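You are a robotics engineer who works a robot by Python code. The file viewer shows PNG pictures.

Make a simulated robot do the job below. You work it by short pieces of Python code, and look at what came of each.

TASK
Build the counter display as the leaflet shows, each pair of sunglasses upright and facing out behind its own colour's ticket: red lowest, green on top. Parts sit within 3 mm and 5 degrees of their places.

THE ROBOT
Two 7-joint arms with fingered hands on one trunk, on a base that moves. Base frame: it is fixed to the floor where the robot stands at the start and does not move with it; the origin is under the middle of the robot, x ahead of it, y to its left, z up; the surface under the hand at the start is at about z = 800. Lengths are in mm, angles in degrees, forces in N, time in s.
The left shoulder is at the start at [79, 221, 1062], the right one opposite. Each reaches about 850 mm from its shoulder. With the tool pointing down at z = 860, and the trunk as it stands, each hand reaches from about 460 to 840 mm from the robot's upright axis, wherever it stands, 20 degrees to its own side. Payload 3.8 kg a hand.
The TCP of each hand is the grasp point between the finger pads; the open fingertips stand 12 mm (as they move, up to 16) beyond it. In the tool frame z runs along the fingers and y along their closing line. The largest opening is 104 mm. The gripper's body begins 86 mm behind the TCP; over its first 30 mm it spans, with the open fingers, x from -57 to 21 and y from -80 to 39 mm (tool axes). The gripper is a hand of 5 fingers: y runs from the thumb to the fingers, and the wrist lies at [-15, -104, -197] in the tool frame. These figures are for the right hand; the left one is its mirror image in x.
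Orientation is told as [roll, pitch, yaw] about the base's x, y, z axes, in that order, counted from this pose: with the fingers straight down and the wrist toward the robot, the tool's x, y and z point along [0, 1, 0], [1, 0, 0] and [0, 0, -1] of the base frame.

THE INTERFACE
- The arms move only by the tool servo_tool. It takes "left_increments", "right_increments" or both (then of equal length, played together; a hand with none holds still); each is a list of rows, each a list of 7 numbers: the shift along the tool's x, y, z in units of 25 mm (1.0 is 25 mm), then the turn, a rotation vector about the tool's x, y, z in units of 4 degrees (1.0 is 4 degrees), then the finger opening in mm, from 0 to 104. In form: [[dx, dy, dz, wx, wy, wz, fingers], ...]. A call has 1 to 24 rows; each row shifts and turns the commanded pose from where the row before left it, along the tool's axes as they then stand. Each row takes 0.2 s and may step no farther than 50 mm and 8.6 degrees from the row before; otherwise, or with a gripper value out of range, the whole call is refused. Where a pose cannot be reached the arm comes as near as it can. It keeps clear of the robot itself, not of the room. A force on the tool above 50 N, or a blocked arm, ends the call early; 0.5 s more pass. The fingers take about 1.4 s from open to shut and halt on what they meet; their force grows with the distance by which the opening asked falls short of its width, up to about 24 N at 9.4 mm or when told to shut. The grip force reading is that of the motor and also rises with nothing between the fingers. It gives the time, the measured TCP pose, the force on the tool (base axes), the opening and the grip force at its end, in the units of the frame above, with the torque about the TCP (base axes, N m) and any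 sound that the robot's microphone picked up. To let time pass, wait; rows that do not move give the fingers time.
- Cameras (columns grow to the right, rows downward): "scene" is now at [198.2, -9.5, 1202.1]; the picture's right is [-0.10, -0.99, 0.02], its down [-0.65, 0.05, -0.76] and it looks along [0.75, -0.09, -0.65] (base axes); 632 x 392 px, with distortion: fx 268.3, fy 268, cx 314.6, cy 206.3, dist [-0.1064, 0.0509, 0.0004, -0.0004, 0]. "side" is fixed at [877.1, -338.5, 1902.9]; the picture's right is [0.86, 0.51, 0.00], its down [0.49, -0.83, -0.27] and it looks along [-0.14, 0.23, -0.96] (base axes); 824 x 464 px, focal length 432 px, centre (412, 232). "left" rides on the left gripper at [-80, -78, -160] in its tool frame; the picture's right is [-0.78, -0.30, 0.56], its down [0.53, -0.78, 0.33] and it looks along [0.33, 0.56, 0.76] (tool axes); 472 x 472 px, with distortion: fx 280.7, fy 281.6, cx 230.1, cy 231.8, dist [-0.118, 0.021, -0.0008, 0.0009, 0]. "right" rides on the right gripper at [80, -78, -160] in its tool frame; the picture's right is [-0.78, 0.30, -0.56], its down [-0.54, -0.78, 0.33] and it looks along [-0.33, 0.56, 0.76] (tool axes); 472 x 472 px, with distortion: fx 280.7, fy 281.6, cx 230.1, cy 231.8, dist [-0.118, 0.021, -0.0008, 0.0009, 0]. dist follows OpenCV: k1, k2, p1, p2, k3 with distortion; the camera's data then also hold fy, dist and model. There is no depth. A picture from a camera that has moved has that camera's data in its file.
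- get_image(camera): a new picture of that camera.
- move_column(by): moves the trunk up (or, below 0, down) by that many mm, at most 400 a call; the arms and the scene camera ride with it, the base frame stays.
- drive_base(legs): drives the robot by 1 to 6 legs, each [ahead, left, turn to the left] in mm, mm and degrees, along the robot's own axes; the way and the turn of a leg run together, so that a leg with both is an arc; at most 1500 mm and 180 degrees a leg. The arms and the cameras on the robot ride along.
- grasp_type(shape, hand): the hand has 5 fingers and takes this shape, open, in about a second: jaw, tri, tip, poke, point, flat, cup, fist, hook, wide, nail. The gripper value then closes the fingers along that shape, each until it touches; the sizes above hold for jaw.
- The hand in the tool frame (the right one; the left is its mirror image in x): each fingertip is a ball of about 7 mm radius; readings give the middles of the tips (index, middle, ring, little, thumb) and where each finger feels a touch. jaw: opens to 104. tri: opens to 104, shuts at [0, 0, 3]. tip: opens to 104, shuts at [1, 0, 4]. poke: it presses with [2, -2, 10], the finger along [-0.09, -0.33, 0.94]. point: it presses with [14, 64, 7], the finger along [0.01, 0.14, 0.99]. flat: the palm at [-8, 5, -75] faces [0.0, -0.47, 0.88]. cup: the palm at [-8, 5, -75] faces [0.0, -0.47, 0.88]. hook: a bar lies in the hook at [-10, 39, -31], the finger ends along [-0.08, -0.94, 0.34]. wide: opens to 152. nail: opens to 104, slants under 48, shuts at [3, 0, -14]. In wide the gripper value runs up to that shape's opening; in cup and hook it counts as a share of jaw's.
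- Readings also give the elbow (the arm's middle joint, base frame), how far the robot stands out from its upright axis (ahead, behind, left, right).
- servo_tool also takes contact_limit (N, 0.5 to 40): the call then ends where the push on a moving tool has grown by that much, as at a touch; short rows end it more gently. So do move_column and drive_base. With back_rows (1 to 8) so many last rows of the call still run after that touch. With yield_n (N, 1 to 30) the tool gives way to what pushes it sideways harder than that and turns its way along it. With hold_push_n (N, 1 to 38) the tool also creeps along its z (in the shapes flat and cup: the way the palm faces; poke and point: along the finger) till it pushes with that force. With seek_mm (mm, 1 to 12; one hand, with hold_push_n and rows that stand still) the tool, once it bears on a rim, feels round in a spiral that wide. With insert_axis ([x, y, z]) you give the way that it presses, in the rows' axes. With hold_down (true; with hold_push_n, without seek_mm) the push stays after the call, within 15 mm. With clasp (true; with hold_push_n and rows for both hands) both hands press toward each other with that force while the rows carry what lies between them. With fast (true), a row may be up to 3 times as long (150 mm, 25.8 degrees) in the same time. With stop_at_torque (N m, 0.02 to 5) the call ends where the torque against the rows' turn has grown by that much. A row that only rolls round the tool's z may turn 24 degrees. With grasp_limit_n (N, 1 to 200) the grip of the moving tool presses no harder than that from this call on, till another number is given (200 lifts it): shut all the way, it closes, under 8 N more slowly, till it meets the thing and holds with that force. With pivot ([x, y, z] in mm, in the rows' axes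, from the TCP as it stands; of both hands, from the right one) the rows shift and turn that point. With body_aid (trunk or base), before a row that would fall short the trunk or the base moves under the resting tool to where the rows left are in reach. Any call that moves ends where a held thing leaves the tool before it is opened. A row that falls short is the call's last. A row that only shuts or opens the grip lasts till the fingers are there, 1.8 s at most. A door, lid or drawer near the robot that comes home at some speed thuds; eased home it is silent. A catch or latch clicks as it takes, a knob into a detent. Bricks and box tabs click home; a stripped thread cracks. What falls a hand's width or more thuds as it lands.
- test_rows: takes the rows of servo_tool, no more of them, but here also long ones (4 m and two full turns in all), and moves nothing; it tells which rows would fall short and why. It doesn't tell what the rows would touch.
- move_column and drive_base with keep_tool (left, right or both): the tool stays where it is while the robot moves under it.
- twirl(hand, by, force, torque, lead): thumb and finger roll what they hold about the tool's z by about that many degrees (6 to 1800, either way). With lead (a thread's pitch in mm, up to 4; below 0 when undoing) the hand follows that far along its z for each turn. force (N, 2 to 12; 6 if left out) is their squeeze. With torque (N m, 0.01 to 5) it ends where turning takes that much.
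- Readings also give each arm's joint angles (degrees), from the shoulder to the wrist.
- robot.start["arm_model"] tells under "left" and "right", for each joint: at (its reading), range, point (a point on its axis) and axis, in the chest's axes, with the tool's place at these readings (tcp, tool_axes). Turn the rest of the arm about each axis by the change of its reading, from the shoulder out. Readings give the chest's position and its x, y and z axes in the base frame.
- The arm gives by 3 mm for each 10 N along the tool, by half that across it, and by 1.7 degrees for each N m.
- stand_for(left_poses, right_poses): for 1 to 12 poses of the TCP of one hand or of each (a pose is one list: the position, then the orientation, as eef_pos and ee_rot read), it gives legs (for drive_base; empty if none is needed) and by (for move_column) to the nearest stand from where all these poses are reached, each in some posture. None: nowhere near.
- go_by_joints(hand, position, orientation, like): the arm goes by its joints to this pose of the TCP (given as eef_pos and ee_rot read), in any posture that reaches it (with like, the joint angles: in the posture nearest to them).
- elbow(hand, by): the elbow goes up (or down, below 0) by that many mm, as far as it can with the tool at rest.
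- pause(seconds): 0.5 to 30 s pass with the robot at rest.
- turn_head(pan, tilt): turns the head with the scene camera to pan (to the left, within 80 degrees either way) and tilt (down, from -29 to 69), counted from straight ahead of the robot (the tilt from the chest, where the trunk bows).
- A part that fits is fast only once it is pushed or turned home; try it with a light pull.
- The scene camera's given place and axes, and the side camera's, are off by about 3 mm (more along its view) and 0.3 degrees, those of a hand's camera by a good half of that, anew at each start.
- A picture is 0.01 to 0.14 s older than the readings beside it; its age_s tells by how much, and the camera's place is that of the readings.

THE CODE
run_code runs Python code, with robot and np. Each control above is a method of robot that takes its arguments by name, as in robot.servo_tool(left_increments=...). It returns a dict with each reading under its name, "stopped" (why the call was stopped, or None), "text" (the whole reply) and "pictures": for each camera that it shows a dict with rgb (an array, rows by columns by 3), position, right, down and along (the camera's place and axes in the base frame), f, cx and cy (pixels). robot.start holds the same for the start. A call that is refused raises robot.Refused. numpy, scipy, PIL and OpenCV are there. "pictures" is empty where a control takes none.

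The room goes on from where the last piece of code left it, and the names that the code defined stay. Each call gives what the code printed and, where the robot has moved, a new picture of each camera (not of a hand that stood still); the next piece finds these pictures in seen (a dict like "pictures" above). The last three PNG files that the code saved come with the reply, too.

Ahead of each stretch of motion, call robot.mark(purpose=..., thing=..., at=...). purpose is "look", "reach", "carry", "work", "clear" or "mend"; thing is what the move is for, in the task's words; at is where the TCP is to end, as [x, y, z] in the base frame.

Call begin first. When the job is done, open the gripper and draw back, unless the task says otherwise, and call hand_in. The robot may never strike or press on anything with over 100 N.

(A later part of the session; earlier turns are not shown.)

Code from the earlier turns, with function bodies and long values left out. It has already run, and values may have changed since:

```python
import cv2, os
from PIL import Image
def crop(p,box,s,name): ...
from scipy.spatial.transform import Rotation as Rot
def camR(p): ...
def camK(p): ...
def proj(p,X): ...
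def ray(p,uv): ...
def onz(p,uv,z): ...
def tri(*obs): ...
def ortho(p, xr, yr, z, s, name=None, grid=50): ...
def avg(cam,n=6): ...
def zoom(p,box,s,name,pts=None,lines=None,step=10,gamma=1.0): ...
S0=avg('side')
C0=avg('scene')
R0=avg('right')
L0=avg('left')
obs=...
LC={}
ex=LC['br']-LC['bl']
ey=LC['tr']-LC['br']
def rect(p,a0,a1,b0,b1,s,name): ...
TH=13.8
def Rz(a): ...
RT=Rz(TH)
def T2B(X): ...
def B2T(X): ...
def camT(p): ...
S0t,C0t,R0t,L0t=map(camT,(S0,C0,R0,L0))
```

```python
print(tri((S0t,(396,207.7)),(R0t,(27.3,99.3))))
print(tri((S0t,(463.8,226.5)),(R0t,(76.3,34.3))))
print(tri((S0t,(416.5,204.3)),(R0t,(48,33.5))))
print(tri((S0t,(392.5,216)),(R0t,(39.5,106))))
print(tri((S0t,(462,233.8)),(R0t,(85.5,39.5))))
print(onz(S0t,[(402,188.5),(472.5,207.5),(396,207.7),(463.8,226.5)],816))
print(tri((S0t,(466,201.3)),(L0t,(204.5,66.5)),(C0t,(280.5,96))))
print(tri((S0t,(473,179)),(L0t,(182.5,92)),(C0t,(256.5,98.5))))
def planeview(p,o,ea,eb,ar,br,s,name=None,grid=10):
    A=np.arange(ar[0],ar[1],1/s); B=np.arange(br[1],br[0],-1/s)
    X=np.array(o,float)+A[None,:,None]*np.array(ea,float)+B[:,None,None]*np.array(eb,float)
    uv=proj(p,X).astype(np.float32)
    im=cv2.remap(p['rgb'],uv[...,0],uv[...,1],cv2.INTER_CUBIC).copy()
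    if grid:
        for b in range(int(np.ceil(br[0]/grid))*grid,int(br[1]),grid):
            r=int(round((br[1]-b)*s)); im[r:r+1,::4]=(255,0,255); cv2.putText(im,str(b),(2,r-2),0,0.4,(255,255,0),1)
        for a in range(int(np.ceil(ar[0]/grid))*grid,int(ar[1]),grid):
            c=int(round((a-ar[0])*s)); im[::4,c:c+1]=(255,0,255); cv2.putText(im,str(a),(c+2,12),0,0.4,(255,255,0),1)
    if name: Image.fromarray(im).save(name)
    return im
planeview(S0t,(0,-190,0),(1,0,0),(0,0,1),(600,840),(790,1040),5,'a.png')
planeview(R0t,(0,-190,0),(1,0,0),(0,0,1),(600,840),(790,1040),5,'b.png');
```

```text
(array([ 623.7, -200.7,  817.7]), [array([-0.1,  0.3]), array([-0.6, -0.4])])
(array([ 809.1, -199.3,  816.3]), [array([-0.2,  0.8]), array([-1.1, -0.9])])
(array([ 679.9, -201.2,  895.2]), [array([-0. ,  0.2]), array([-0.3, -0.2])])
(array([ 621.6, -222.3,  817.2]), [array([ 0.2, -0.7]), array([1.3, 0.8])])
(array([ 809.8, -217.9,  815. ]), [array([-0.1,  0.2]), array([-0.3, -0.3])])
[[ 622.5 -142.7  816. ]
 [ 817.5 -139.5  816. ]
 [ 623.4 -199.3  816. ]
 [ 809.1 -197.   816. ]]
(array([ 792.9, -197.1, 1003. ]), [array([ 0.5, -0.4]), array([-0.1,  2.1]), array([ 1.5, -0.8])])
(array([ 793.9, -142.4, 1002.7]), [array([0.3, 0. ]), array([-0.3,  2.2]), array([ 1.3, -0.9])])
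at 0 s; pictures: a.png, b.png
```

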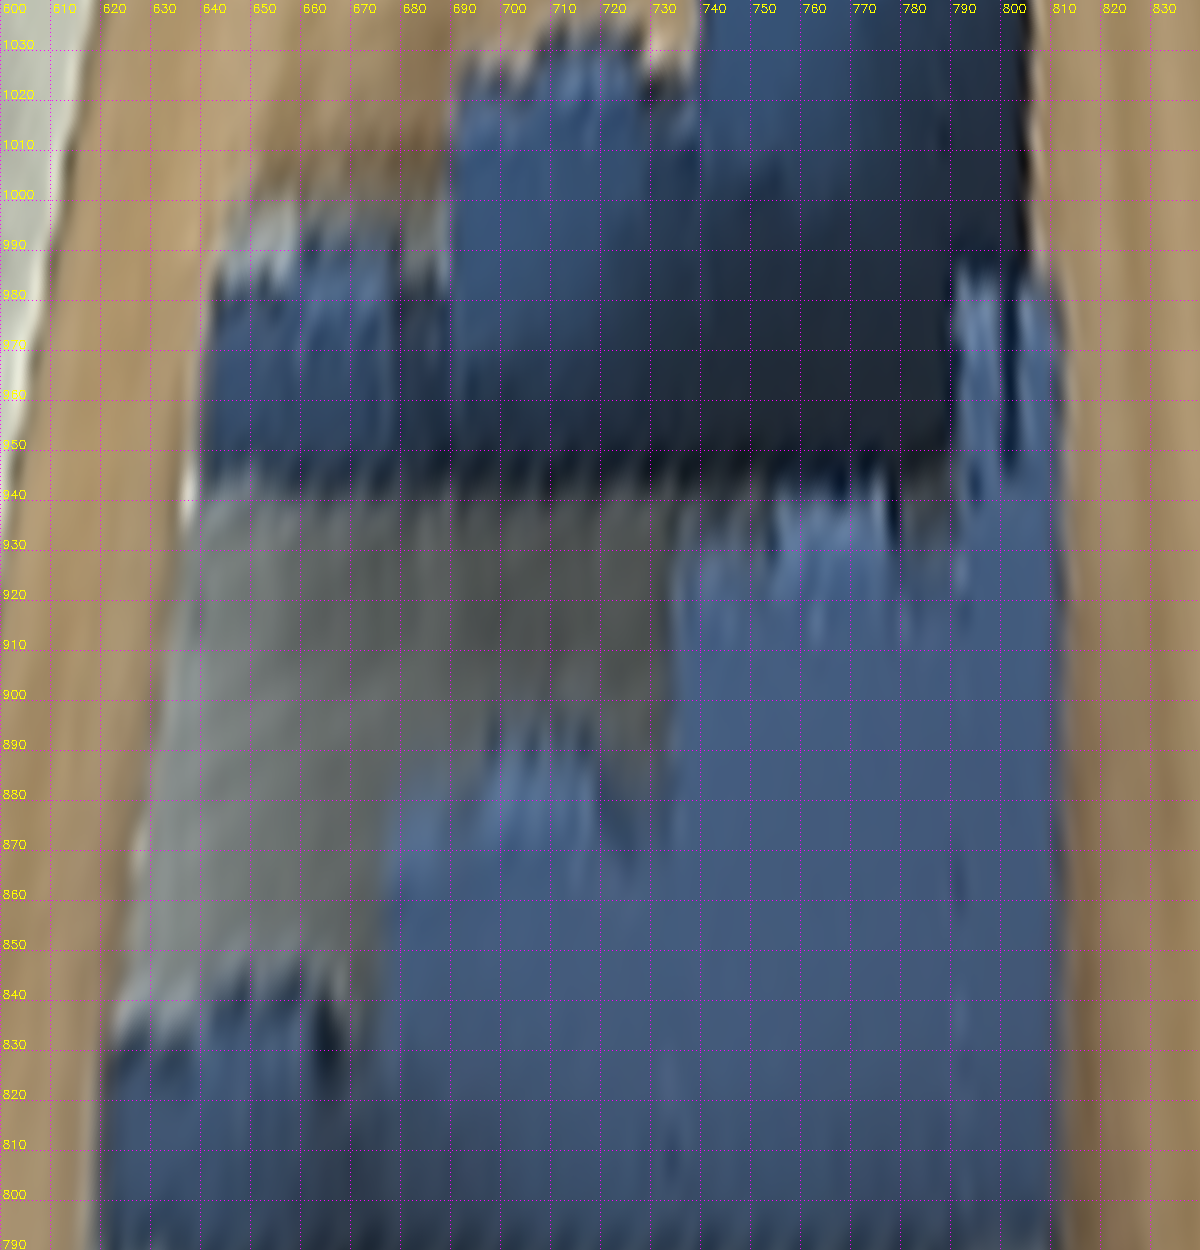

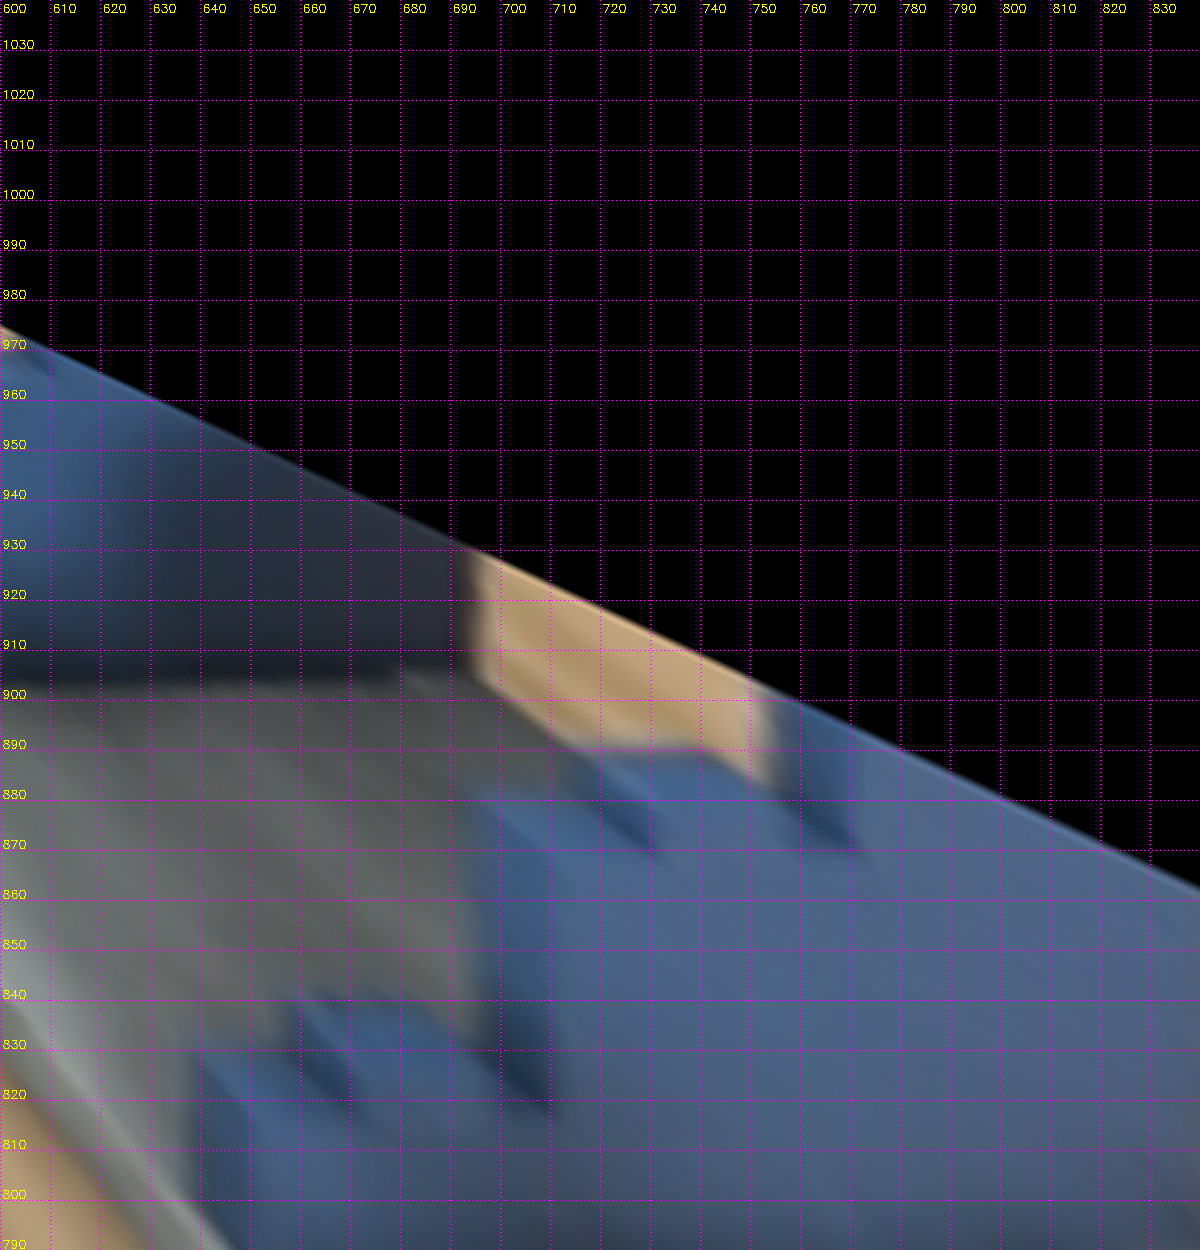

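```python
AM=robot.start['arm_model']
R00=np.array([[0,1,0],[1,0,0],[0,0,-1.]]).T
def rpy2R(e): return Rot.from_euler('xyz',e,degrees=True).as_matrix()@R00
def R2rpy(R): return Rot.from_matrix(R@R00.T).as_euler('xyz',degrees=True)
def rot(ax,a): 
    ax=np.array(ax,float); return Rot.from_rotvec(ax/np.linalg.norm(ax)*np.radians(a)).as_matrix()
def tool(yaw=0,pitch=0,roll=0):
    # table frame; pitch>0: fingers lean toward tool y (forward), about tool x ; roll about tool y
    return Rz(yaw)@rot([0,1,0],-pitch)@rot([1,0,0],roll)@R00
def poseB(p,R): return [float(a) for a in np.r_[T2B(p),R2rpy(RT@R)]]
def fk(hand,q):
    m=AM[hand]; R=np.eye(3); t=np.zeros(3); pts=[]; axs=[]
    for i in range(7):
        p=np.array(m['point'][i]); a=np.array(m['axis'][i]); a=a/np.linalg.norm(a)
        pts.append(R@p+t); axs.append(R@a)
        th=np.radians(q[i]-m['at'][i]); K=np.array([[0,-a[2],a[1]],[a[2],0,-a[0]],[-a[1],a[0],0]])
        Ri=np.eye(3)+np.sin(th)*K+(1-np.cos(th))*K@K
        t=R@(p-Ri@p)+t; R=R@Ri
    return R@np.array(m['tcp'])+t, R@np.array(m['tool_axes']).T, np.array(pts), np.array(axs)
keyR={'side1':((750,-197,930),tool(90)),'side2':((750,-141,930),tool(90)),
 'slotL':((520,-537,930),tool(90)),'slotR':((520,-713,930),tool(90)),
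 'shA':((507,-353,812),tool(-90)),'shB':((894,-352,812),tool(90)),'shC':((735,40,812),tool(0)),
 'low':((400,-625,855),tool(0)),'top':((510,-625,960),tool(0)),'hdr':((668,-460,865),tool(0)),'tick':((668,-700,830),tool(0)),
 'red':((835,-240,835),tool(90)),'yel':((960,-180,835),tool(0)),'grn':((995,-160,835),tool(0))}
for k,(p,R) in keyR.items():
    r=robot.stand_for(right_poses=[poseB(p,R)]); print(k,r['text'] if isinstance(r,dict) else r)
r=robot.stand_for(right_poses=[poseB(*keyR[k]) for k in ['side1','side2','slotL','slotR','shA','shB','low','top','hdr','tick','red']]); print(r)
r=robot.test_rows(right_increments=[[2,4,0,0,0,-10,50]]); print(r)
```

```text
side1 legs: [[225.0, 0.0, 0.0], [0.0, 0.0, 15.0]]
by: 0.0
side2 legs: [[225.0, 0.0, 0.0], [0.0, 0.0, 15.0]]
by: 0.0
slotL legs: [[150.0, -75.0, 0.0]]
by: 0.0
slotR legs: [[225.0, -225.0, 0.0]]
by: 0.0
shA legs: []
by: 0.0
shB legs: [[300.0, -300.0, 0.0], [0.0, 0.0, 60.0]]
by: 0.0
shC legs: [[150.0, 75.0, 0.0]]
by: 0.0
low legs: []
by: 0.0
top legs: [[75.0, -75.0, 0.0]]
by: 0.0
hdr legs: [[75.0, 0.0, 0.0]]
by: -100.0
tick legs: [[225.0, -75.0, 0.0]]
by: 0.0
red legs: [[225.0, 0.0, 0.0], [0.0, 0.0, 30.0]]
by: 0.0
yel legs: [[225.0, 75.0, 0.0], [0.0, 0.0, 30.0]]
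by: 0.0
grn legs: [[225.0, 75.0, 0.0], [0.0, 0.0, 30.0]]
by: 0.0
{'stopped': None, 'text': 'legs: None\nby: None', 'legs': None, 'by': None, 'pictures': {}}
{'stopped': None, 'text': 'right hand would fall short: row 1 (row 1: joint 7 at its end (1 is at the shoulder); short by 42.0 mm and 15.0 degrees; another posture of the arm reaches the last pose; with body_aid the robot looks for a place from which the rows are in reach)\nright fingertips at the last pose, as now bent (base frame): [[603.0, -245.0, 1040.0], [615.0, -257.0, 1039.0], [626.0, -270.0, 1043.0], [634.0, -283.0, 1062.0], [518.0, -325.0, 1041.0]]', 'right hand would fall short': 'row 1 (row 1: joint 7 at its end (1 is at the shoulder); short by 42.0 mm and 15.0 degrees; another posture of the arm reaches the last pose; with body_aid the robot looks for a place from which the rows are in reach)', 'right fingertips at the last pose, as now bent (base frame)': [[603.0, -245.0, 1040.0], [615.0, -257.0, 1039.0], [626.0, -270.0, 1043.0], [634.0, -283.0, 1062.0], [518.0, -325.0, 1041.0]], 'pictures': {}}
at 0 s; pictures: scene, side
```

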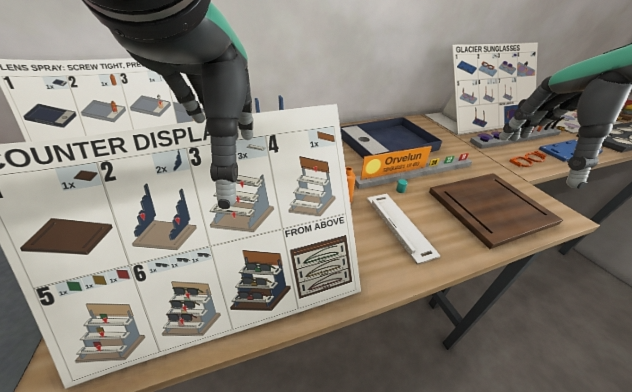

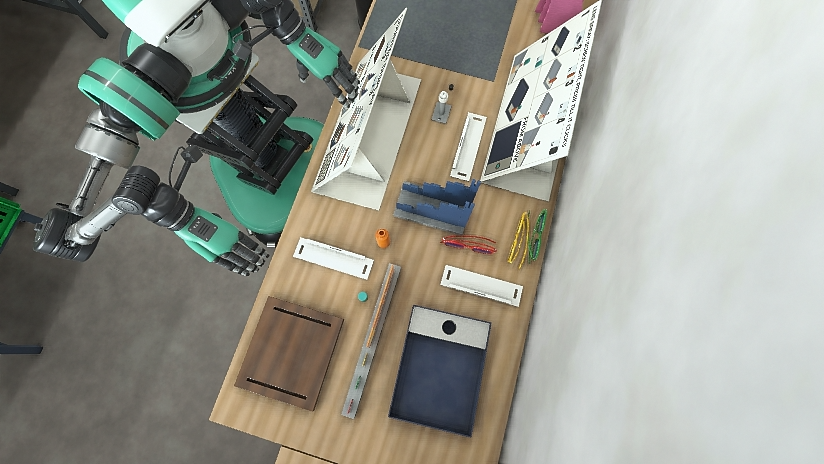

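```python
def rod(a,th):
    K=np.array([[0,-a[2],a[1]],[a[2],0,-a[0]],[-a[1],a[0],0]]); return np.eye(3)+np.sin(th)*K+(1-np.cos(th))*K@K
def sub1(a,p,q):
    p=p-a*(a@p); q=q-a*(a@q); return np.arctan2(a@np.cross(p,q),p@q)
def daven(R,a1,a2,a3):
    c=a1@R@a3; k=(a1@a2)*(a2@a3); A=a1@a3-k; B=a1@np.cross(a2,a3); r=np.hypot(A,B)
    x=np.clip((c-k)/r,-1,1); out=[]
    for s in (1,-1):
        t2=np.arctan2(B,A)+s*np.arccos(x); R2=rod(a2,t2)
        t1=sub1(a1,R2@a3,R@a3); M=R2.T@rod(a1,t1).T@R
        t3=sub1(a3,a2,M@a2); out.append((t1,t2,t3))
    return out
ARM={}
for h in AM:
    m=AM[h]; ax=np.array(m['axis']); ax/=np.linalg.norm(ax,axis=1)[:,None]; pt=np.array(m['point'])
    Rt=np.array(m['tool_axes']).T; u,s,vt=np.linalg.svd(Rt); Rt=u@vt
    ARM[h]=dict(ax=ax,pt=pt,S=pt[1],E=pt[3],W=pt[5],Rt=Rt,wt=Rt.T@(pt[5]-np.array(m['tcp'])),at=np.array(m['at']),lim=np.array(m['range']))
wrap=lambda a:(np.asarray(a)+180)%360-180
def ik_all(h,p,R,phis):
    # p,R in chest frame ; phi = swivel, 0 = elbow down, + = outward
    A=ARM[h]; W=p+R@A['wt']; d=W-A['S']; D=np.linalg.norm(d); n=d/D
    a=A['ax'][3]; e=A['S']-A['E']; w=A['W']-A['E']
    ep=e-a*(a@e); wp=w-a*(a@w); D2=D*D-(a@(e-w))**2
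    c=(ep@ep+wp@wp-D2)/(2*np.linalg.norm(ep)*np.linalg.norm(wp))
    if abs(c)>1: return []
    t0=sub1(a,wp,ep); out=[]
    for s in (1,-1):
        t4=t0+s*np.arccos(c); q4=wrap(A['at'][3]+np.degrees(t4))
        if not A['lim'][3,0]<=q4<=A['lim'][3,1]: continue
        R4=rod(a,t4); wl=A['E']+R4@w-A['S']; wl/=np.linalg.norm(wl); el=-e-wl*(wl@-e); el/=np.linalg.norm(el)
        Fl=np.c_[wl,el,np.cross(wl,el)]
        dn=np.array([0,0,-1.]); dn=dn-n*(n@dn); dn/=np.linalg.norm(dn)
        for ph in phis:
            ev=rod(n,np.radians(ph)*(-1 if h=='right' else 1))@dn
            R3=np.c_[n,ev,np.cross(n,ev)]@Fl.T
            Rw=(R3@R4).T@R@A['Rt'].T
            ws=daven(Rw,*A['ax'][4:7])
            for s3 in daven(R3,*A['ax'][:3]):
                for w3 in ws:
                    q=wrap(A['at']+np.degrees(np.r_[s3,t4,w3]))
                    mg=np.minimum(q-A['lim'][:,0],A['lim'][:,1]-q)
                    if mg.min()>=0: out.append((ph,q,mg.min(),A['S']-R3@e,W))
    return out
CH0=(np.array([38.8,-2,1071.6]),np.array(robot.start['chest axes']).T)
def chest(st):  # st=(u,v,heading in table frame, dz)
    Rb=Rz(st[2]); return np.array([st[0],st[1],st[3] if len(st)>3 else 0])+Rb@CH0[0], Rb@CH0[1]
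def ikT(h,p,R,st,phis=range(-30,181,10)):
    c,Rc=chest(st) if len(st)!=2 else st
    return [(ph,q,mg,c+Rc@E,c+Rc@W) for ph,q,mg,E,W in ik_all(h,Rc.T@(np.array(p,float)-c),Rc.T@R,phis)]
def summ(sol,mm=5):
    s=''
    for nm,sg in (('+',1),('-',-1)):
        L=[x for x in sol if x[1][5]*sg>0 and x[2]>=mm]
        if L:
            b=max(L,key=lambda x:x[2]); s+=f" {nm}[{min(x[0] for x in L)},{max(x[0] for x in L)}] best {b[0]} m{b[2]:.0f} q{np.round(b[1]).astype(int).tolist()}"
    return s
st0=(0,0,-TH,0)
for h in ('right','left'):
    sol=ikT(h,B2T(robot.start[h+'_eef_pos']),RT.T@rpy2R(robot.start[h+'_ee_rot']),st0); print(h,summ(sol,0)); 
    for x in sol: print('  ',x[0],x[1],T2B(x[3]))
print(tri((S0t,(274.5,192)),(L0t,(397,450))))
for z in (150,200,250,300): print(z,onz(S0t,[(321,135),(300,205),(262,233)],z))
for z in (400,500,600,700): print(z,onz(S0t,[(275,193),(310,152)],z))
```

```text
right  +[40,130] best 70 m23 q[-30, 93, 76, 121, -92, 85, -145] -[40,130] best 70 m23 q[-30, 93, 76, 121, 88, -85, 35]
   40 [  58.3   62.9   -0.4  121.5 -110.2  109.7 -150.1] [ 191.2 -482.9  987.4]
   40 [  58.3   62.9   -0.4  121.5   69.8 -109.7   29.8] [ 191.2 -482.9  987.4]
   50 [  59.5   72.    -5.7  121.5 -103.8  101.8 -147.6] [ 164.1 -499.9 1018. ]
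   50 [  59.5   72.    -5.7  121.5   76.2 -101.8   32.4] [ 164.1 -499.9 1018. ]
   60 [  67.4   81.   -17.5  121.5  -98.    93.7 -146.1] [ 137.8 -510.  1052.2]
   60 [ 67.4  81.  -17.5 121.5  82.  -93.7  33.9] [ 137.8 -510.  1052.2]
   70 [ -30.1   93.1   76.1  121.5  -92.3   85.4 -145.3] [ 113.2 -513.1 1089. ]
   70 [-30.1  93.1  76.1 121.5  87.7 -85.4  34.7] [ 113.2 -513.1 1089. ]
   70 [ 149.9   86.9 -103.9  121.5  -92.3   85.4 -145.3] [ 113.2 -513.1 1089. ]
   70 [ 149.9   86.9 -103.9  121.5   87.7  -85.4   34.7] [ 113.2 -513.1 1089. ]
   80 [  27.7  100.4   14.5  121.5  -86.7   77.2 -145.4] [  91.  -508.9 1127.1]
   80 [ 27.7 100.4  14.5 121.5  93.3 -77.2  34.6] [  91.  -508.9 1127.1]
   90 [  33.6  109.4    4.7  121.5  -80.8   69.  -146.3] [  71.9 -497.7 1165.5]
   90 [ 33.6 109.4   4.7 121.5  99.3 -69.   33.7] [  71.9 -497.7 1165.5]
   100 [  34.4  118.5   -0.2  121.5  -74.3   60.9 -148.3] [  56.5 -479.7 1202.9]
   100 [ 34.4 118.5  -0.2 121.5 105.7 -60.9  31.7] [  56.5 -479.7 1202.9]
   110 [  33.8  127.6   -3.8  121.5  -66.8   53.1 -151.6] [  45.2 -455.6 1238.3]
   110 [ 33.8 127.6  -3.8 121.5 113.2 -53.1  28.4] [  45.2 -455.6 1238.3]
   120 [  32.6  136.7   -7.   121.5  -57.9   45.8 -156.6] [  38.4 -425.9 1270.6]
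   120 [ 32.6 136.7  -7.  121.5 122.1 -45.8  23.4] [  38.4 -425.9 1270.6]
   130 [  30.8  145.7  -10.   121.5  -46.7   39.3 -164.1] [  36.3 -391.8 1298.7]
   130 [ 30.8 145.7 -10.  121.5 133.3 -39.3  15.9] [  36.3 -391.8 1298.7]
left  +[100,140] best 120 m23 q[141, 38, -88, 121, -89, 92, -97] -[100,140] best 120 m23 q[141, 38, -88, 121, 91, -92, 83]
   100 [ -60.6  146.1  113.4  120.8 -100.5  108.1  -98.5] [ 322.5  359.7 1141.5]
   100 [ -60.6  146.1  113.4  120.8   79.5 -108.1   81.5] [ 322.5  359.7 1141.5]
   100 [ 119.4   33.9  -66.6  120.8 -100.5  108.1  -98.5] [ 322.5  359.7 1141.5]
   100 [ 119.4   33.9  -66.6  120.8   79.5 -108.1   81.5] [ 322.5  359.7 1141.5]
   110 [-50.  143.2 103.  120.8 -94.5  99.9 -97.4] [ 300.3  370.9 1177.9]
   110 [-50.  143.2 103.  120.8  85.5 -99.9  82.6] [ 300.3  370.9 1177.9]
   110 [129.9  36.8 -77.  120.8 -94.5  99.9 -97.4] [ 300.3  370.9 1177.9]
   110 [129.9  36.8 -77.  120.8  85.5 -99.9  82.6] [ 300.3  370.9 1177.9]
   120 [-38.7 142.   92.  120.8 -88.8  91.7 -97.1] [ 274.4  375.6 1213.3]
   120 [-38.7 142.   92.  120.8  91.2 -91.7  82.9] [ 274.4  375.6 1213.3]
   120 [141.3  38.  -88.  120.8 -88.8  91.7 -97.1] [ 274.4  375.6 1213.3]
   120 [141.3  38.  -88.  120.8  91.2 -91.7  82.9] [ 274.4  375.6 1213.3]
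   130 [-27.2 142.6  80.8 120.8 -83.1  83.5 -97.7] [ 245.6  373.3 1246.7]
   130 [-27.2 142.6  80.8 120.8  96.9 -83.5  82.3] [ 245.6  373.3 1246.7]
   130 [152.8  37.4 -99.2 120.8 -83.1  83.5 -97.7] [ 245.6  373.3 1246.7]
   130 [152.8  37.4 -99.2 120.8  96.9 -83.5  82.3] [ 245.6  373.3 1246.7]
   140 [-16.3 144.9  70.1 120.8 -77.2  75.4 -99.1] [ 214.8  364.4 1277. ]
   140 [-16.3 144.9  70.1 120.8 102.8 -75.4  80.9] [ 214.8  364.4 1277. ]
   140 [ 163.7   35.1 -109.9  120.8  -77.2   75.4  -99.1] [ 214.8  364.4 1277. ]
   140 [ 163.7   35.1 -109.9  120.8  102.8  -75.4   80.9] [ 214.8  364.4 1277. ]
(array([ 239.9, -105.4,  692.8]), [array([ 12.4, -34. ]), array([ 64. , -43.7])])
150 [[ 107.1  238.3  150. ]
 [ 135.5 -100.1  150. ]
 [  27.  -263.3  150. ]]
200 [[ 126.   216.1  200. ]
 [ 153.7 -112.6  200. ]
 [  48.2 -271.1  200. ]]
250 [[ 144.9  194.   250. ]
 [ 171.8 -125.1  250. ]
 [  69.5 -279.   250. ]]
300 [[ 163.9  171.8  300. ]
 [ 189.9 -137.6  300. ]
 [  90.7 -286.8  300. ]]
400 [[ 120.8 -145.6  400. ]
 [ 186.4   48.   400. ]]
500 [[ 164.1 -171.7  500. ]
 [ 225.3    9.   500. ]]
600 [[ 207.3 -197.8  600. ]
 [ 264.2  -29.9  600. ]]
700 [[ 250.6 -223.9  700. ]
 [ 303.1  -68.9  700. ]]
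at 0 s; pictures: none, as the robot has not moved
```

```python
print('leaf1',{k:B2T(v) for k,v in LC.items()})
print('leaf2 tr',tri((S0t,(567,155)),(L0t,(103.3,78.5))))
print('leaf2 br',onz(S0t,(481,181),805),onz(S0t,(548.5,200.5),803), onz(S0t,(510,57),805))
print('table back',onz(S0t,[(553,215),(505,440),(531,310)],800))
print('bottle',tri((S0t,(382.3,232.5)),(R0t,(97.5,97.3)),(C0t,(348.5,168.3))))
print('hdr tl',tri((R0t,(148.7,102.5)),(C0t,(364,155.5))),'tr',tri((R0t,(251.7,158.7)),(C0t,(431,146))))
print('hdr bl',tri((R0t,(135.5,128.5)),(C0t,(360.7,179))))
print('tick y tl',tri((R0t,(242.5,173.5)),(C0t,(431,158.7))))
print('tray',onz(S0t,[(413,305.5),(491,322.5),(471,436.5),(388.5,416.5)],838))
zoom(S0t,(0,0,330,300),4.5,'a.png',step=20)
zoom(L0t,(150,40,300,150),9,'b.png',step=10)
```

```text
leaf1 {'br': array([ 389.8, -220.2,  809. ]), 'tr': array([ 544.9, -221.1, 1065.1]), 'bl': array([385.5, 202.4, 802.1])}
leaf2 tr (array([ 967.1,  -62.9, 1069.4]), [array([-0.2,  0.5]), array([-0.6,  0.2])])
leaf2 br [820.6 -55.  805. ] [1009.1  -55.7  803. ] [803.9 353.  805. ]
table back [[1029.9  -91.2  800. ]
 [1037.6 -666.1  800. ]
 [1029.2 -354.5  800. ]]
bottle (array([ 620.4, -294.4,  891.6]), [array([-0.4,  0.4]), array([-0.2, -2.1]), array([0.1, 0.9])])
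hdr tl (array([ 668. , -359.6,  884.4]), [array([ 0.3, -2.5]), array([0.8, 1.4])]) tr (array([ 671.3, -560.4,  881.1]), [array([ 0.2, -1.3]), array([0.5, 0.7])])
hdr bl (array([ 666.4, -359.4,  819.1]), [array([ 0.1, -1.7]), array([0.6, 1. ])])
tick y tl (array([ 660.8, -565. ,  847.5]), [array([ 0.1, -1.6]), array([0.7, 0.9])])
tray [[ 742.  -434.3  838. ]
 [ 934.4 -418.2  838. ]
 [ 953.1 -677.1  838. ]
 [ 761.6 -691.5  838. ]]
at 0 s; pictures: a.png, b.png
```

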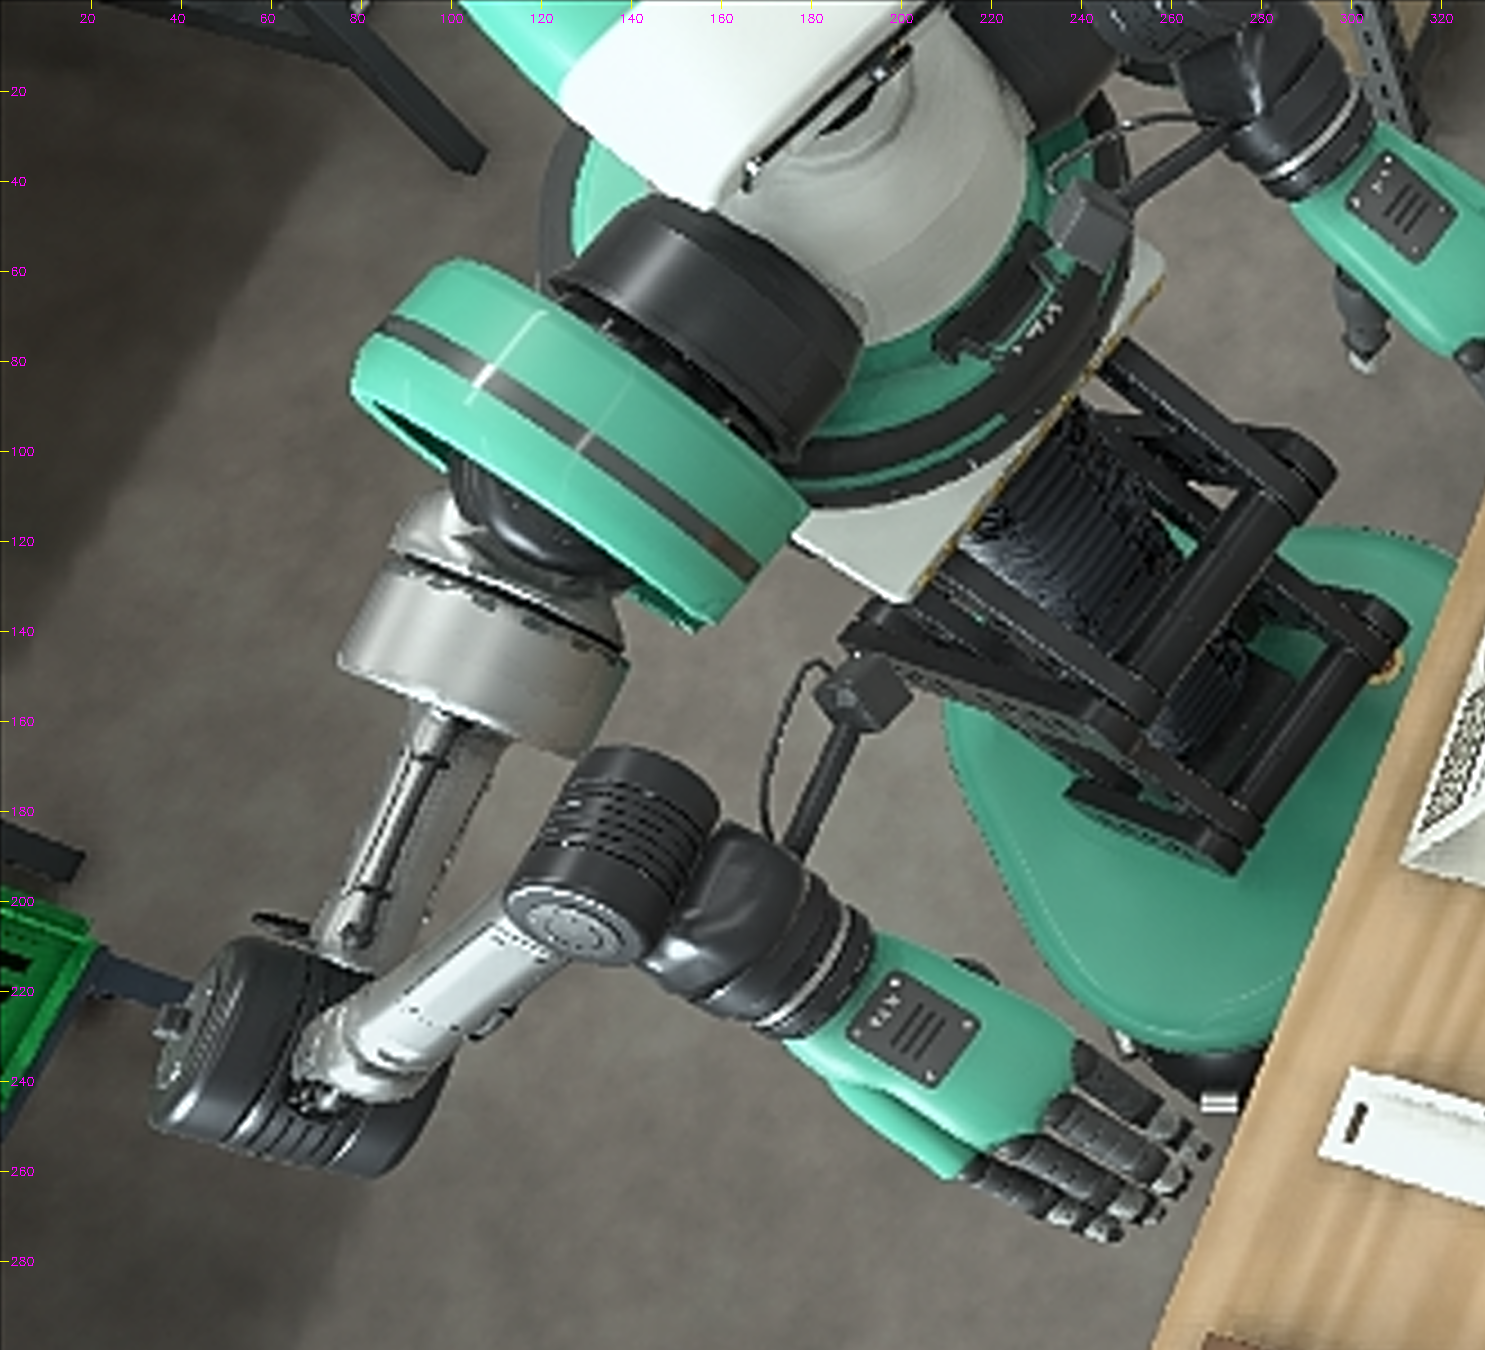

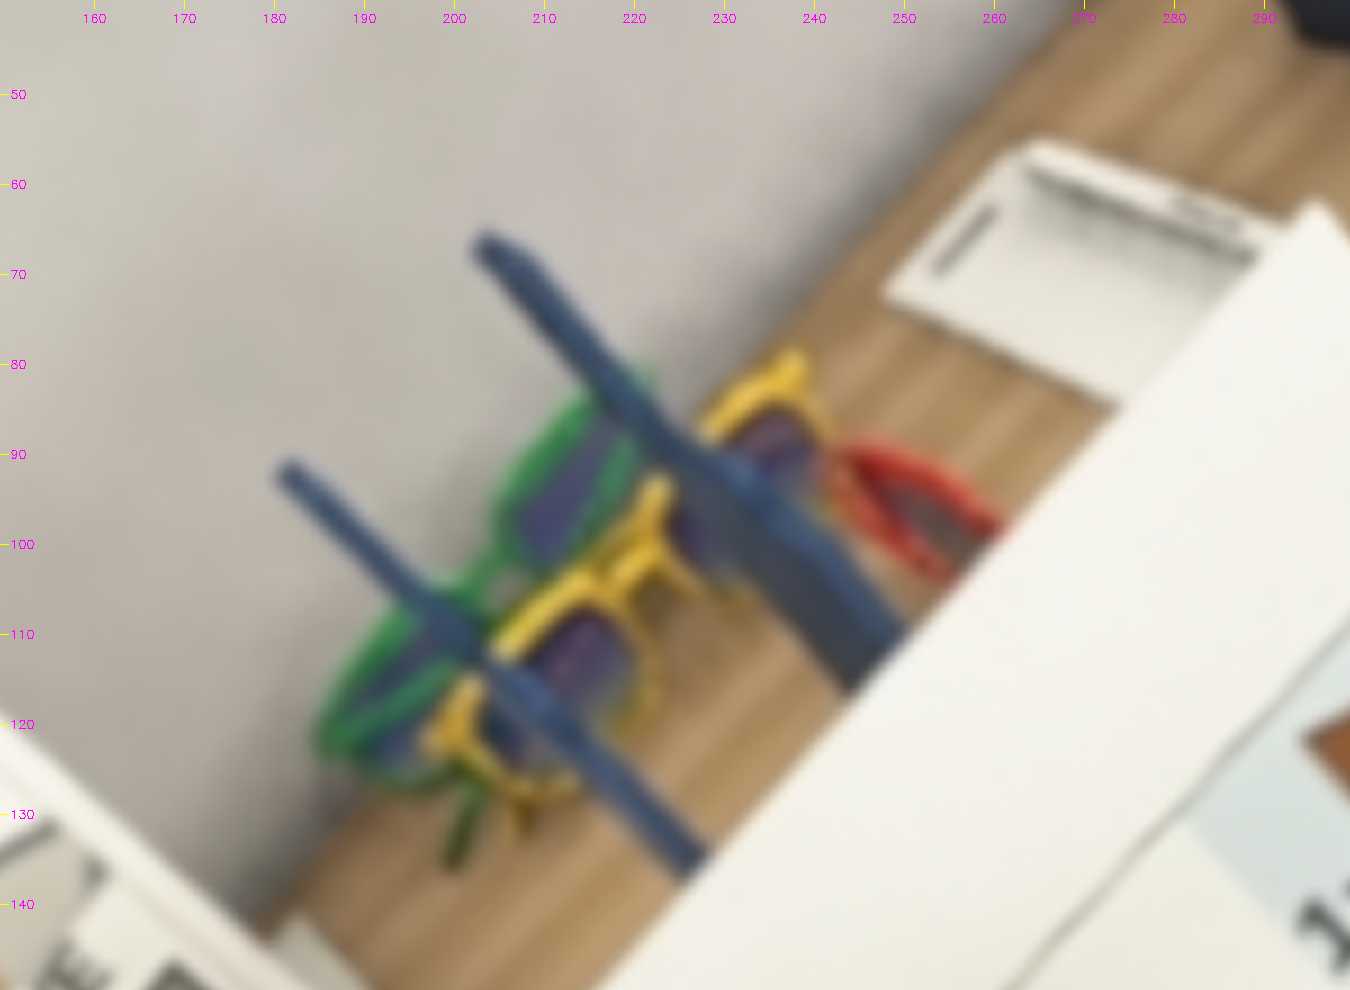

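```python
for nm,pp in (('upper',[(255,162),(296,104)]),('lower',[(275,193),(312,139)]),('plat',[(201,133),(259,58)])):
    for z in range(200,1000,10):
        X=onz(S0,pp,z)
        if abs(X[:,1].sum())<9: print(nm,X)
def quad(a,b,c,n=15):
    a,b,c=map(lambda x:np.array(x,float),(a,b,c))
    s=np.linspace(0,1,max(2,int(np.linalg.norm(b-a)/n)+1)); t=np.linspace(0,1,max(2,int(np.linalg.norm(c-a)/n)+1))
    return (a+s[:,None,None]*(b-a)+t[None,:,None]*(c-a)).reshape(-1,3)
from scipy.spatial import cKDTree
OB={'leaf1':quad((388,-221,805),(386,203,805),(545,-221,1066),8),
    'leaf2':quad((820,-58,805),(804,355,805),(968,-62,1070),8),
    'wall':quad((1035,-800,800),(1030,500,800),(1035,-800,1500),15),
    'bottle':quad((620,-306,800),(620,-282,800),(620,-306,892),8),
    'table':quad((356,-820,800),(356,600,800),(1030,-820,800),20)}
KD=cKDTree(np.concatenate([v for k,v in OB.items() if k!='table']))
def handpts(h,p,R):
    sx=1 if h=='right' else -1
    L=[((80,-78,-160),24),((45,-78,-165),12),((-15,-104,-197),44),((-15,-70,-152),36),((-15,-45,-120),42),((-15,-10,-95),42),((-15,20,-60),40),((0,-50,-60),22)]
    return np.array([np.array(p)+R@(np.array(a)*[sx,1,1]) for a,r in L]),np.array([r for a,r in L])
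def clear(h,p,R,E,W,S,kd=None):
    P,r=handpts(h,p,R)
    P=np.r_[P,np.linspace(E,W,10),np.linspace(S,E,8)]; r=np.r_[r,[70,55],[36]*8,[70]*3,[45]*5]
    d=(kd or KD).query(P)[0]-r
    d=np.minimum(d,np.where(P[:,0]>356-r,P[:,2]-800-r,999)+np.r_[[30]*8,[0]*18])
    return d.min()
def evalst(h,p,R,st,br=-1,phis=range(0,151,10),mm=8):
    c,Rc=chest(st); S=c+Rc@ARM[h]['S']; out=[]
    for ph,q,mg,E,W in ikT(h,p,R,st,phis):
        if q[5]*br>0 and mg>=mm and q[1]<140 and abs(q[2])<110:
            out.append((ph,mg,clear(h,p,R,E,W,S),q,E))
    return out
def show(names,st,h='right',br=-1):
    for k in names:
        o=[x for x in evalst(h,*keyR[k],st,br) if x[2]>10]
        if o:
            b=max(o,key=lambda x:min(x[1],x[2])); print(f'  {k:6s} phi {min(x[0] for x in o)}..{max(x[0] for x in o)} best {b[0]} m{b[1]:.0f} c{b[2]:.0f}',np.round(b[3]).astype(int).tolist())
        else: print(f'  {k:6s} --')
keyR['shA']=((475,-353,812),tool(-90))
keyR['side1up']=((750,-197,1000),tool(90))
keyR['slotLup']=((490,-537,1000),tool(90))
keyR['slotL']=((508,-537,930),tool(90));keyR['slotR']=((508,-713,930),tool(90))
keyR['hdrP']=((562,-625,1025),tool(0))
keyR['yel']=((955,-180,835),tool(0,25));keyR['grn']=((995,-160,835),tool(0,25))
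for st in [(100,-380,20,0),(100,-380,20,150),(60,-400,35,100),(-50,-380,0,0),(0,-380,0,150),(50,-300,-15,150)]:
    print(st); show(keyR,st)
```

```text
upper [[ 192.2 -109.1  710. ]
 [ 185.3  115.7  710. ]]
upper [[ 197.9 -111.   720. ]
 [ 191.1  111.9  720. ]]
upper [[ 203.7 -112.9  730. ]
 [ 196.9  108.1  730. ]]
lower [[ 171.3 -118.6  440. ]
 [ 164.8  127.5  440. ]]
lower [[ 176.2 -120.1  450. ]
 [ 169.7  124.3  450. ]]
lower [[ 181.  -121.6  460. ]
 [ 174.5  121.1  460. ]]
lower [[ 185.8 -123.1  470. ]
 [ 179.4  117.9  470. ]]
plat [[  74.3 -136.1  820. ]
 [  68.7  143.7  820. ]]
plat [[  81.8 -137.9  830. ]
 [  76.2  139.3  830. ]]
plat [[  89.2 -139.8  840. ]
 [  83.7  134.8  840. ]]
(100, -380, 20, 0)
  side1  phi 0..110 best 90 m44 c114 [109, 21, -87, 53, 115, -68, -42]
  side2  phi 0..110 best 90 m30 c103 [109, 7, -86, 35, 114, -69, -45]
  slotL  phi 40..110 best 40 m9 c42 [4, 56, 40, 135, 106, -102, -32]
  slotR  phi 50..100 best 70 m22 c180 [107, 125, -80, 116, 130, -92, -74]
  shA    --
  shB    --
  shC    --
  low    --
  top    --
  hdr    phi 50..130 best 60 m16 c65 [46, 58, -26, 128, 39, -98, 60]
  tick   phi 40..140 best 40 m21 c45 [-9, 47, 42, 123, 48, -83, 18]
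  red    --
  yel    --
  grn    --
  side1up phi 0..110 best 90 m40 c141 [116, 18, -86, 46, 117, -75, -41]
  slotLup phi 40..100 best 40 m10 c89 [11, 66, 44, 134, 119, -103, -23]
  hdrP   --
(100, -380, 20, 150)
  side1  phi 0..100 best 90 m43 c114 [95, 20, -89, 51, 112, -56, -49]
  side2  phi 0..110 best 90 m29 c103 [96, 6, -89, 32, 114, -58, -53]
  slotL  phi 30..120 best 30 m10 c180 [-7, 31, 30, 134, 78, -102, -54]
  slotR  phi 40..120 best 100 m25 c180 [79, 122, -91, 115, 135, -63, -97]
  shA    --
  shB    --
  shC    --
  low    --
  top    --
  hdr    phi 0..130 best 0 m23 c81 [14, 1, 4, 121, -9, -85, 14]
  tick   phi 0..150 best 10 m32 c80 [3, 15, 37, 112, 25, -75, -8]
  red    --
  yel    --
  grn    --
  side1up phi 0..110 best 90 m45 c141 [102, 22, -88, 54, 113, -61, -44]
  slotLup --
  hdrP   --
(60, -400, 35, 100)
  side1  phi 0..100 best 80 m53 c114 [95, 42, -79, 60, 106, -62, -43]
  side2  phi 0..100 best 60 m45 c103 [87, 27, -57, 47, 87, -69, -44]
  slotL  phi 30..110 best 30 m9 c151 [-16, 31, 56, 135, 89, -105, -49]
  slotR  phi 50..60 best 50 m13 c180 [-45, 35, 80, 113, 107, -102, -78]
  shA    --
  shB    --
  shC    --
  low    --
  top    --
  hdr    phi 10..140 best 20 m18 c27 [9, 24, 16, 126, 8, -94, 30]
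  tick   phi 0..140 best 0 m29 c43 [7, 12, 60, 115, 25, -85, -15]
  red    --
  yel    --
  grn    --
  side1up phi 0..100 best 80 m48 c141 [103, 42, -81, 60, 108, -67, -40]
  slotLup --
  hdrP   --
(-50, -380, 0, 0)
  side1  --
  side2  --
  slotL  phi 40..110 best 90 m38 c180 [113, 49, -93, 84, 126, -74, -58]
  slotR  phi 50..110 best 90 m28 c180 [122, 59, -106, 69, 135, -87, -81]
  shA    --
  shB    --
  shC    --
  low    --
  top    phi 40..130 best 80 m31 c210 [103, 65, -73, 113, 69, -80, 47]
  hdr    phi 0..110 best 90 m45 c115 [102, 22, -87, 66, 60, -66, 50]
  tick   phi 0..100 best 80 m59 c80 [94, 47, -79, 67, 68, -56, 24]
  red    --
  yel    --
  grn    --
  side1up --
  slotLup phi 50..110 best 90 m33 c250 [123, 50, -94, 85, 131, -79, -54]
  hdrP   phi 40..120 best 90 m40 c275 [129, 56, -96, 96, 81, -75, 42]
(0, -380, 0, 150)
  side1  --
  side2  --
  slotL  phi 30..120 best 80 m47 c180 [80, 56, -73, 97, 107, -66, -57]
  slotR  phi 40..110 best 90 m38 c180 [96, 70, -94, 84, 126, -72, -86]
  shA    --
  shB    --
  shC    --
  low    --
  top    phi 0..130 best 30 m18 c210 [26, 31, -5, 126, 25, -95, 22]
  hdr    phi 0..100 best 90 m49 c115 [87, 26, -91, 76, 44, -58, 64]
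  tick   phi 0..100 best 80 m70 c80 [72, 50, -72, 74, 54, -44, 32]
  red    --
  yel    --
  grn    --
  side1up --
  slotLup phi 40..120 best 80 m40 c250 [87, 60, -72, 104, 111, -71, -51]
  hdrP   phi 10..130 best 60 m29 c275 [58, 55, -34, 115, 48, -86, 40]
(50, -300, -15, 150)
  side1  --
  side2  --
  slotL  phi 30..100 best 90 m47 c180 [94, 47, -90, 91, 117, -67, -70]
  slotR  phi 40..100 best 90 m34 c180 [96, 54, -92, 70, 126, -81, -95]
  shA    --
  shB    --
  shC    --
  low    phi 0..140 best 0 m10 c105 [-2, 0, 9, 134, 16, -83, -20]
  top    phi 0..130 best 30 m23 c210 [32, 28, -11, 121, 31, -92, 12]
  hdr    phi 0..100 best 90 m43 c115 [87, 20, -91, 77, 46, -55, 56]
  tick   phi 0..100 best 80 m60 c80 [77, 37, -77, 63, 64, -41, 15]
  red    --
  yel    --
  grn    --
  side1up --
  slotLup phi 40..120 best 90 m43 c250 [102, 51, -90, 98, 121, -70, -64]
  hdrP   phi 0..130 best 70 m34 c275 [76, 54, -55, 110, 58, -75, 34]
at 0 s; pictures: none, as the robot has not moved
```

```python
import time
def umax(h): return 345-(220*np.cos(np.radians(h))+125*abs(np.sin(np.radians(h))))
def score(h,p,R,st,br=-1):
    o=evalst(h,p,R,st,br,phis=(20,45,70,95,120),mm=3)
    return max([min(x[1],x[2]) for x in o],default=-9)
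t=time.time()
for k in ['shB','shC','red','yel','grn']:
    print(k)
    for dz in (0,150,300):
        res=[]
        for hd in (0,20,40,60,80):
            for v in range(-650,0,50):
                st=(umax(hd),v,hd,dz); res.append((score('right',*keyR[k],st),st))
        res.sort(key=lambda x:-x[0]); print('  ',[(int(s),tuple(int(a) for a in st)) for s,st in res[:6] if s>0])
print(time.time()-t)
```

```text
shB
   [(49, (126, -600, 60, 0)), (48, (126, -550, 60, 0)), (47, (126, -500, 60, 0)), (45, (126, -450, 60, 0)), (42, (126, -400, 60, 0)), (39, (183, -650, 80, 0))]
   [(57, (183, -650, 80, 150)), (50, (183, -600, 80, 150)), (48, (126, -400, 60, 150)), (47, (183, -550, 80, 150)), (47, (126, -450, 60, 150)), (46, (126, -350, 60, 150))]
   [(35, (183, -500, 80, 300)), (34, (183, -450, 80, 300)), (33, (183, -550, 80, 300)), (29, (183, -400, 80, 300)), (27, (183, -600, 80, 300)), (12, (183, -350, 80, 300))]
shC
   [(29, (126, -400, 60, 0)), (29, (183, -550, 80, 0)), (27, (126, -250, 60, 0)), (27, (126, -350, 60, 0)), (27, (126, -300, 60, 0)), (26, (183, -500, 80, 0))]
   [(39, (126, -200, 60, 150)), (39, (183, -500, 80, 150)), (39, (126, -300, 60, 150)), (38, (126, -350, 60, 150)), (38, (126, -250, 60, 150)), (36, (183, -450, 80, 150))]
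   [(46, (126, -150, 60, 300)), (46, (183, -400, 80, 300)), (46, (183, -350, 80, 300)), (46, (126, -100, 60, 300)), (46, (126, -200, 60, 300)), (44, (183, -200, 80, 300))]
red
   [(56, (183, -650, 80, 0)), (52, (126, -600, 60, 0)), (52, (126, -550, 60, 0)), (51, (126, -500, 60, 0)), (50, (126, -450, 60, 0)), (49, (126, -400, 60, 0))]
   [(68, (183, -650, 80, 150)), (61, (126, -450, 60, 150)), (60, (126, -500, 60, 150)), (60, (126, -400, 60, 150)), (59, (183, -600, 80, 150)), (58, (126, -350, 60, 150))]
   [(62, (183, -500, 80, 300)), (56, (183, -550, 80, 300)), (55, (183, -450, 80, 300)), (50, (183, -400, 80, 300)), (48, (183, -600, 80, 300)), (46, (183, -350, 80, 300))]
yel
   [(45, (95, -200, 20, 0)), (45, (95, -150, 20, 0)), (45, (95, -100, 20, 0)), (45, (95, -50, 20, 0)), (45, (96, -400, 40, 0)), (45, (96, -350, 40, 0))]
   [(45, (95, -100, 20, 150)), (45, (96, -300, 40, 150)), (45, (96, -250, 40, 150)), (45, (96, -200, 40, 150)), (45, (96, -150, 40, 150)), (45, (96, -100, 40, 150))]
   [(45, (126, -250, 60, 300)), (45, (126, -200, 60, 300)), (45, (126, -150, 60, 300)), (45, (126, -100, 60, 300)), (45, (183, -450, 80, 300)), (45, (183, -400, 80, 300))]
grn
   [(5, (95, -200, 20, 0)), (5, (95, -150, 20, 0)), (5, (95, -100, 20, 0)), (5, (95, -50, 20, 0)), (5, (96, -350, 40, 0)), (5, (96, -300, 40, 0))]
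   [(5, (96, -250, 40, 150)), (5, (96, -200, 40, 150)), (5, (96, -150, 40, 150)), (5, (96, -100, 40, 150)), (5, (96, -50, 40, 150)), (5, (126, -450, 60, 150))]
   [(5, (126, -250, 60, 300)), (5, (126, -200, 60, 300)), (5, (126, -150, 60, 300)), (5, (126, -100, 60, 300)), (5, (126, -50, 60, 300)), (5, (183, -450, 80, 300))]
4.001014232635498
at 0 s; pictures: none, as the robot has not moved
```

```python
def search(names,h='right',br=-1,us=(-100,-50,0,40,80,110),vs=range(-550,-100,50),hds=(-45,-30,-15,0,15,30),dzs=(0,150,300),top=6):
    for dz in dzs:
        res=[]
        for u in us:
            for hd in hds:
                if u>umax(hd)+1: continue
                for v in vs:
                    st=(u,v,hd,dz); s=999
                    for k in names:
                        s=min(s,score(h,*keyR[k],st,br))
                        if s<=0: break
                    res.append((s,st))
        res.sort(key=lambda x:-x[0]); print('  ',[(int(s),tuple(int(a) for a in st)) for s,st in res[:top] if s>0])
print('sides'); search(['side2','side1up','slotL','slotLup','slotR'])
print('display'); search(['low','top','hdr','tick','hdrP'])
keyR['shA']=((480,-353,812),tool(-90))
print('shA r'); search(['shA'])
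print('shA r+low'); search(['shA','low'])
print('shA l'); search(['shA'],'left',-1)
print('shA l+low'); search(['shA','low'],'left',-1)
print('shA l+low'); search(['shA','low'],'left',1)
```

```text
sides
   [(19, (80, -250, 15, 0)), (18, (110, -200, 0, 0)), (18, (80, -300, 15, 0)), (17, (40, -350, 30, 0)), (17, (0, -250, 30, 0)), (16, (40, -250, 30, 0))]
   [(28, (80, -200, 15, 150)), (24, (40, -200, 15, 150)), (24, (110, -200, 0, 150)), (21, (80, -250, 15, 150)), (21, (80, -150, 15, 150)), (21, (0, -250, 30, 150))]
   [(25, (80, -150, 15, 300)), (21, (80, -200, 15, 300)), (21, (40, -250, 30, 300)), (21, (80, -300, 30, 300)), (20, (80, -250, 30, 300)), (17, (40, -200, 30, 300))]
display
   [(24, (-50, -150, 15, 0)), (23, (-100, -200, 30, 0)), (20, (40, -150, -15, 0)), (20, (0, -200, -15, 0)), (20, (-50, -200, 0, 0)), (20, (0, -150, 0, 0))]
   [(26, (0, -150, 15, 150)), (25, (-50, -200, 30, 150)), (24, (0, -150, 30, 150)), (23, (-50, -200, 15, 150)), (23, (80, -150, -15, 150)), (23, (40, -150, 0, 150))]
   [(33, (110, -150, 0, 300)), (31, (80, -150, 15, 300)), (31, (40, -200, 15, 300)), (31, (0, -250, 15, 300)), (30, (40, -250, 0, 300)), (29, (80, -200, 0, 300))]
shA r
   [(4, (-100, -150, -15, 0)), (4, (-100, -150, 15, 0)), (4, (-100, -300, 30, 0)), (4, (-100, -250, 30, 0)), (4, (-100, -200, 30, 0)), (4, (-100, -150, 30, 0))]
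   [(4, (-100, -200, -15, 150)), (4, (-100, -150, -15, 150)), (4, (-100, -300, 0, 150)), (4, (-100, -250, 0, 150)), (4, (-100, -200, 0, 150)), (4, (-100, -150, 0, 150))]
   [(4, (-100, -150, 0, 300)), (4, (-100, -300, 15, 300)), (4, (-100, -250, 15, 300)), (4, (-100, -200, 15, 300)), (4, (-100, -150, 15, 300)), (4, (-100, -400, 30, 300))]
shA r+low
   [(4, (-100, -150, -15, 0)), (4, (-100, -150, 15, 0)), (4, (-100, -300, 30, 0)), (4, (-100, -250, 30, 0)), (4, (-100, -200, 30, 0)), (4, (-100, -150, 30, 0))]
   [(4, (-100, -200, -15, 150)), (4, (-100, -150, -15, 150)), (4, (-100, -300, 0, 150)), (4, (-100, -250, 0, 150)), (4, (-100, -200, 0, 150)), (4, (-100, -150, 0, 150))]
   [(4, (-100, -150, 0, 300)), (4, (-100, -300, 15, 300)), (4, (-100, -250, 15, 300)), (4, (-100, -200, 15, 300)), (4, (-100, -150, 15, 300)), (4, (-100, -400, 30, 300))]
shA l
   []
   []
   []
shA l+low
   []
   []
   []
shA l+low
   []
   []
   []
at 0 s; pictures: none, as the robot has not moved
```

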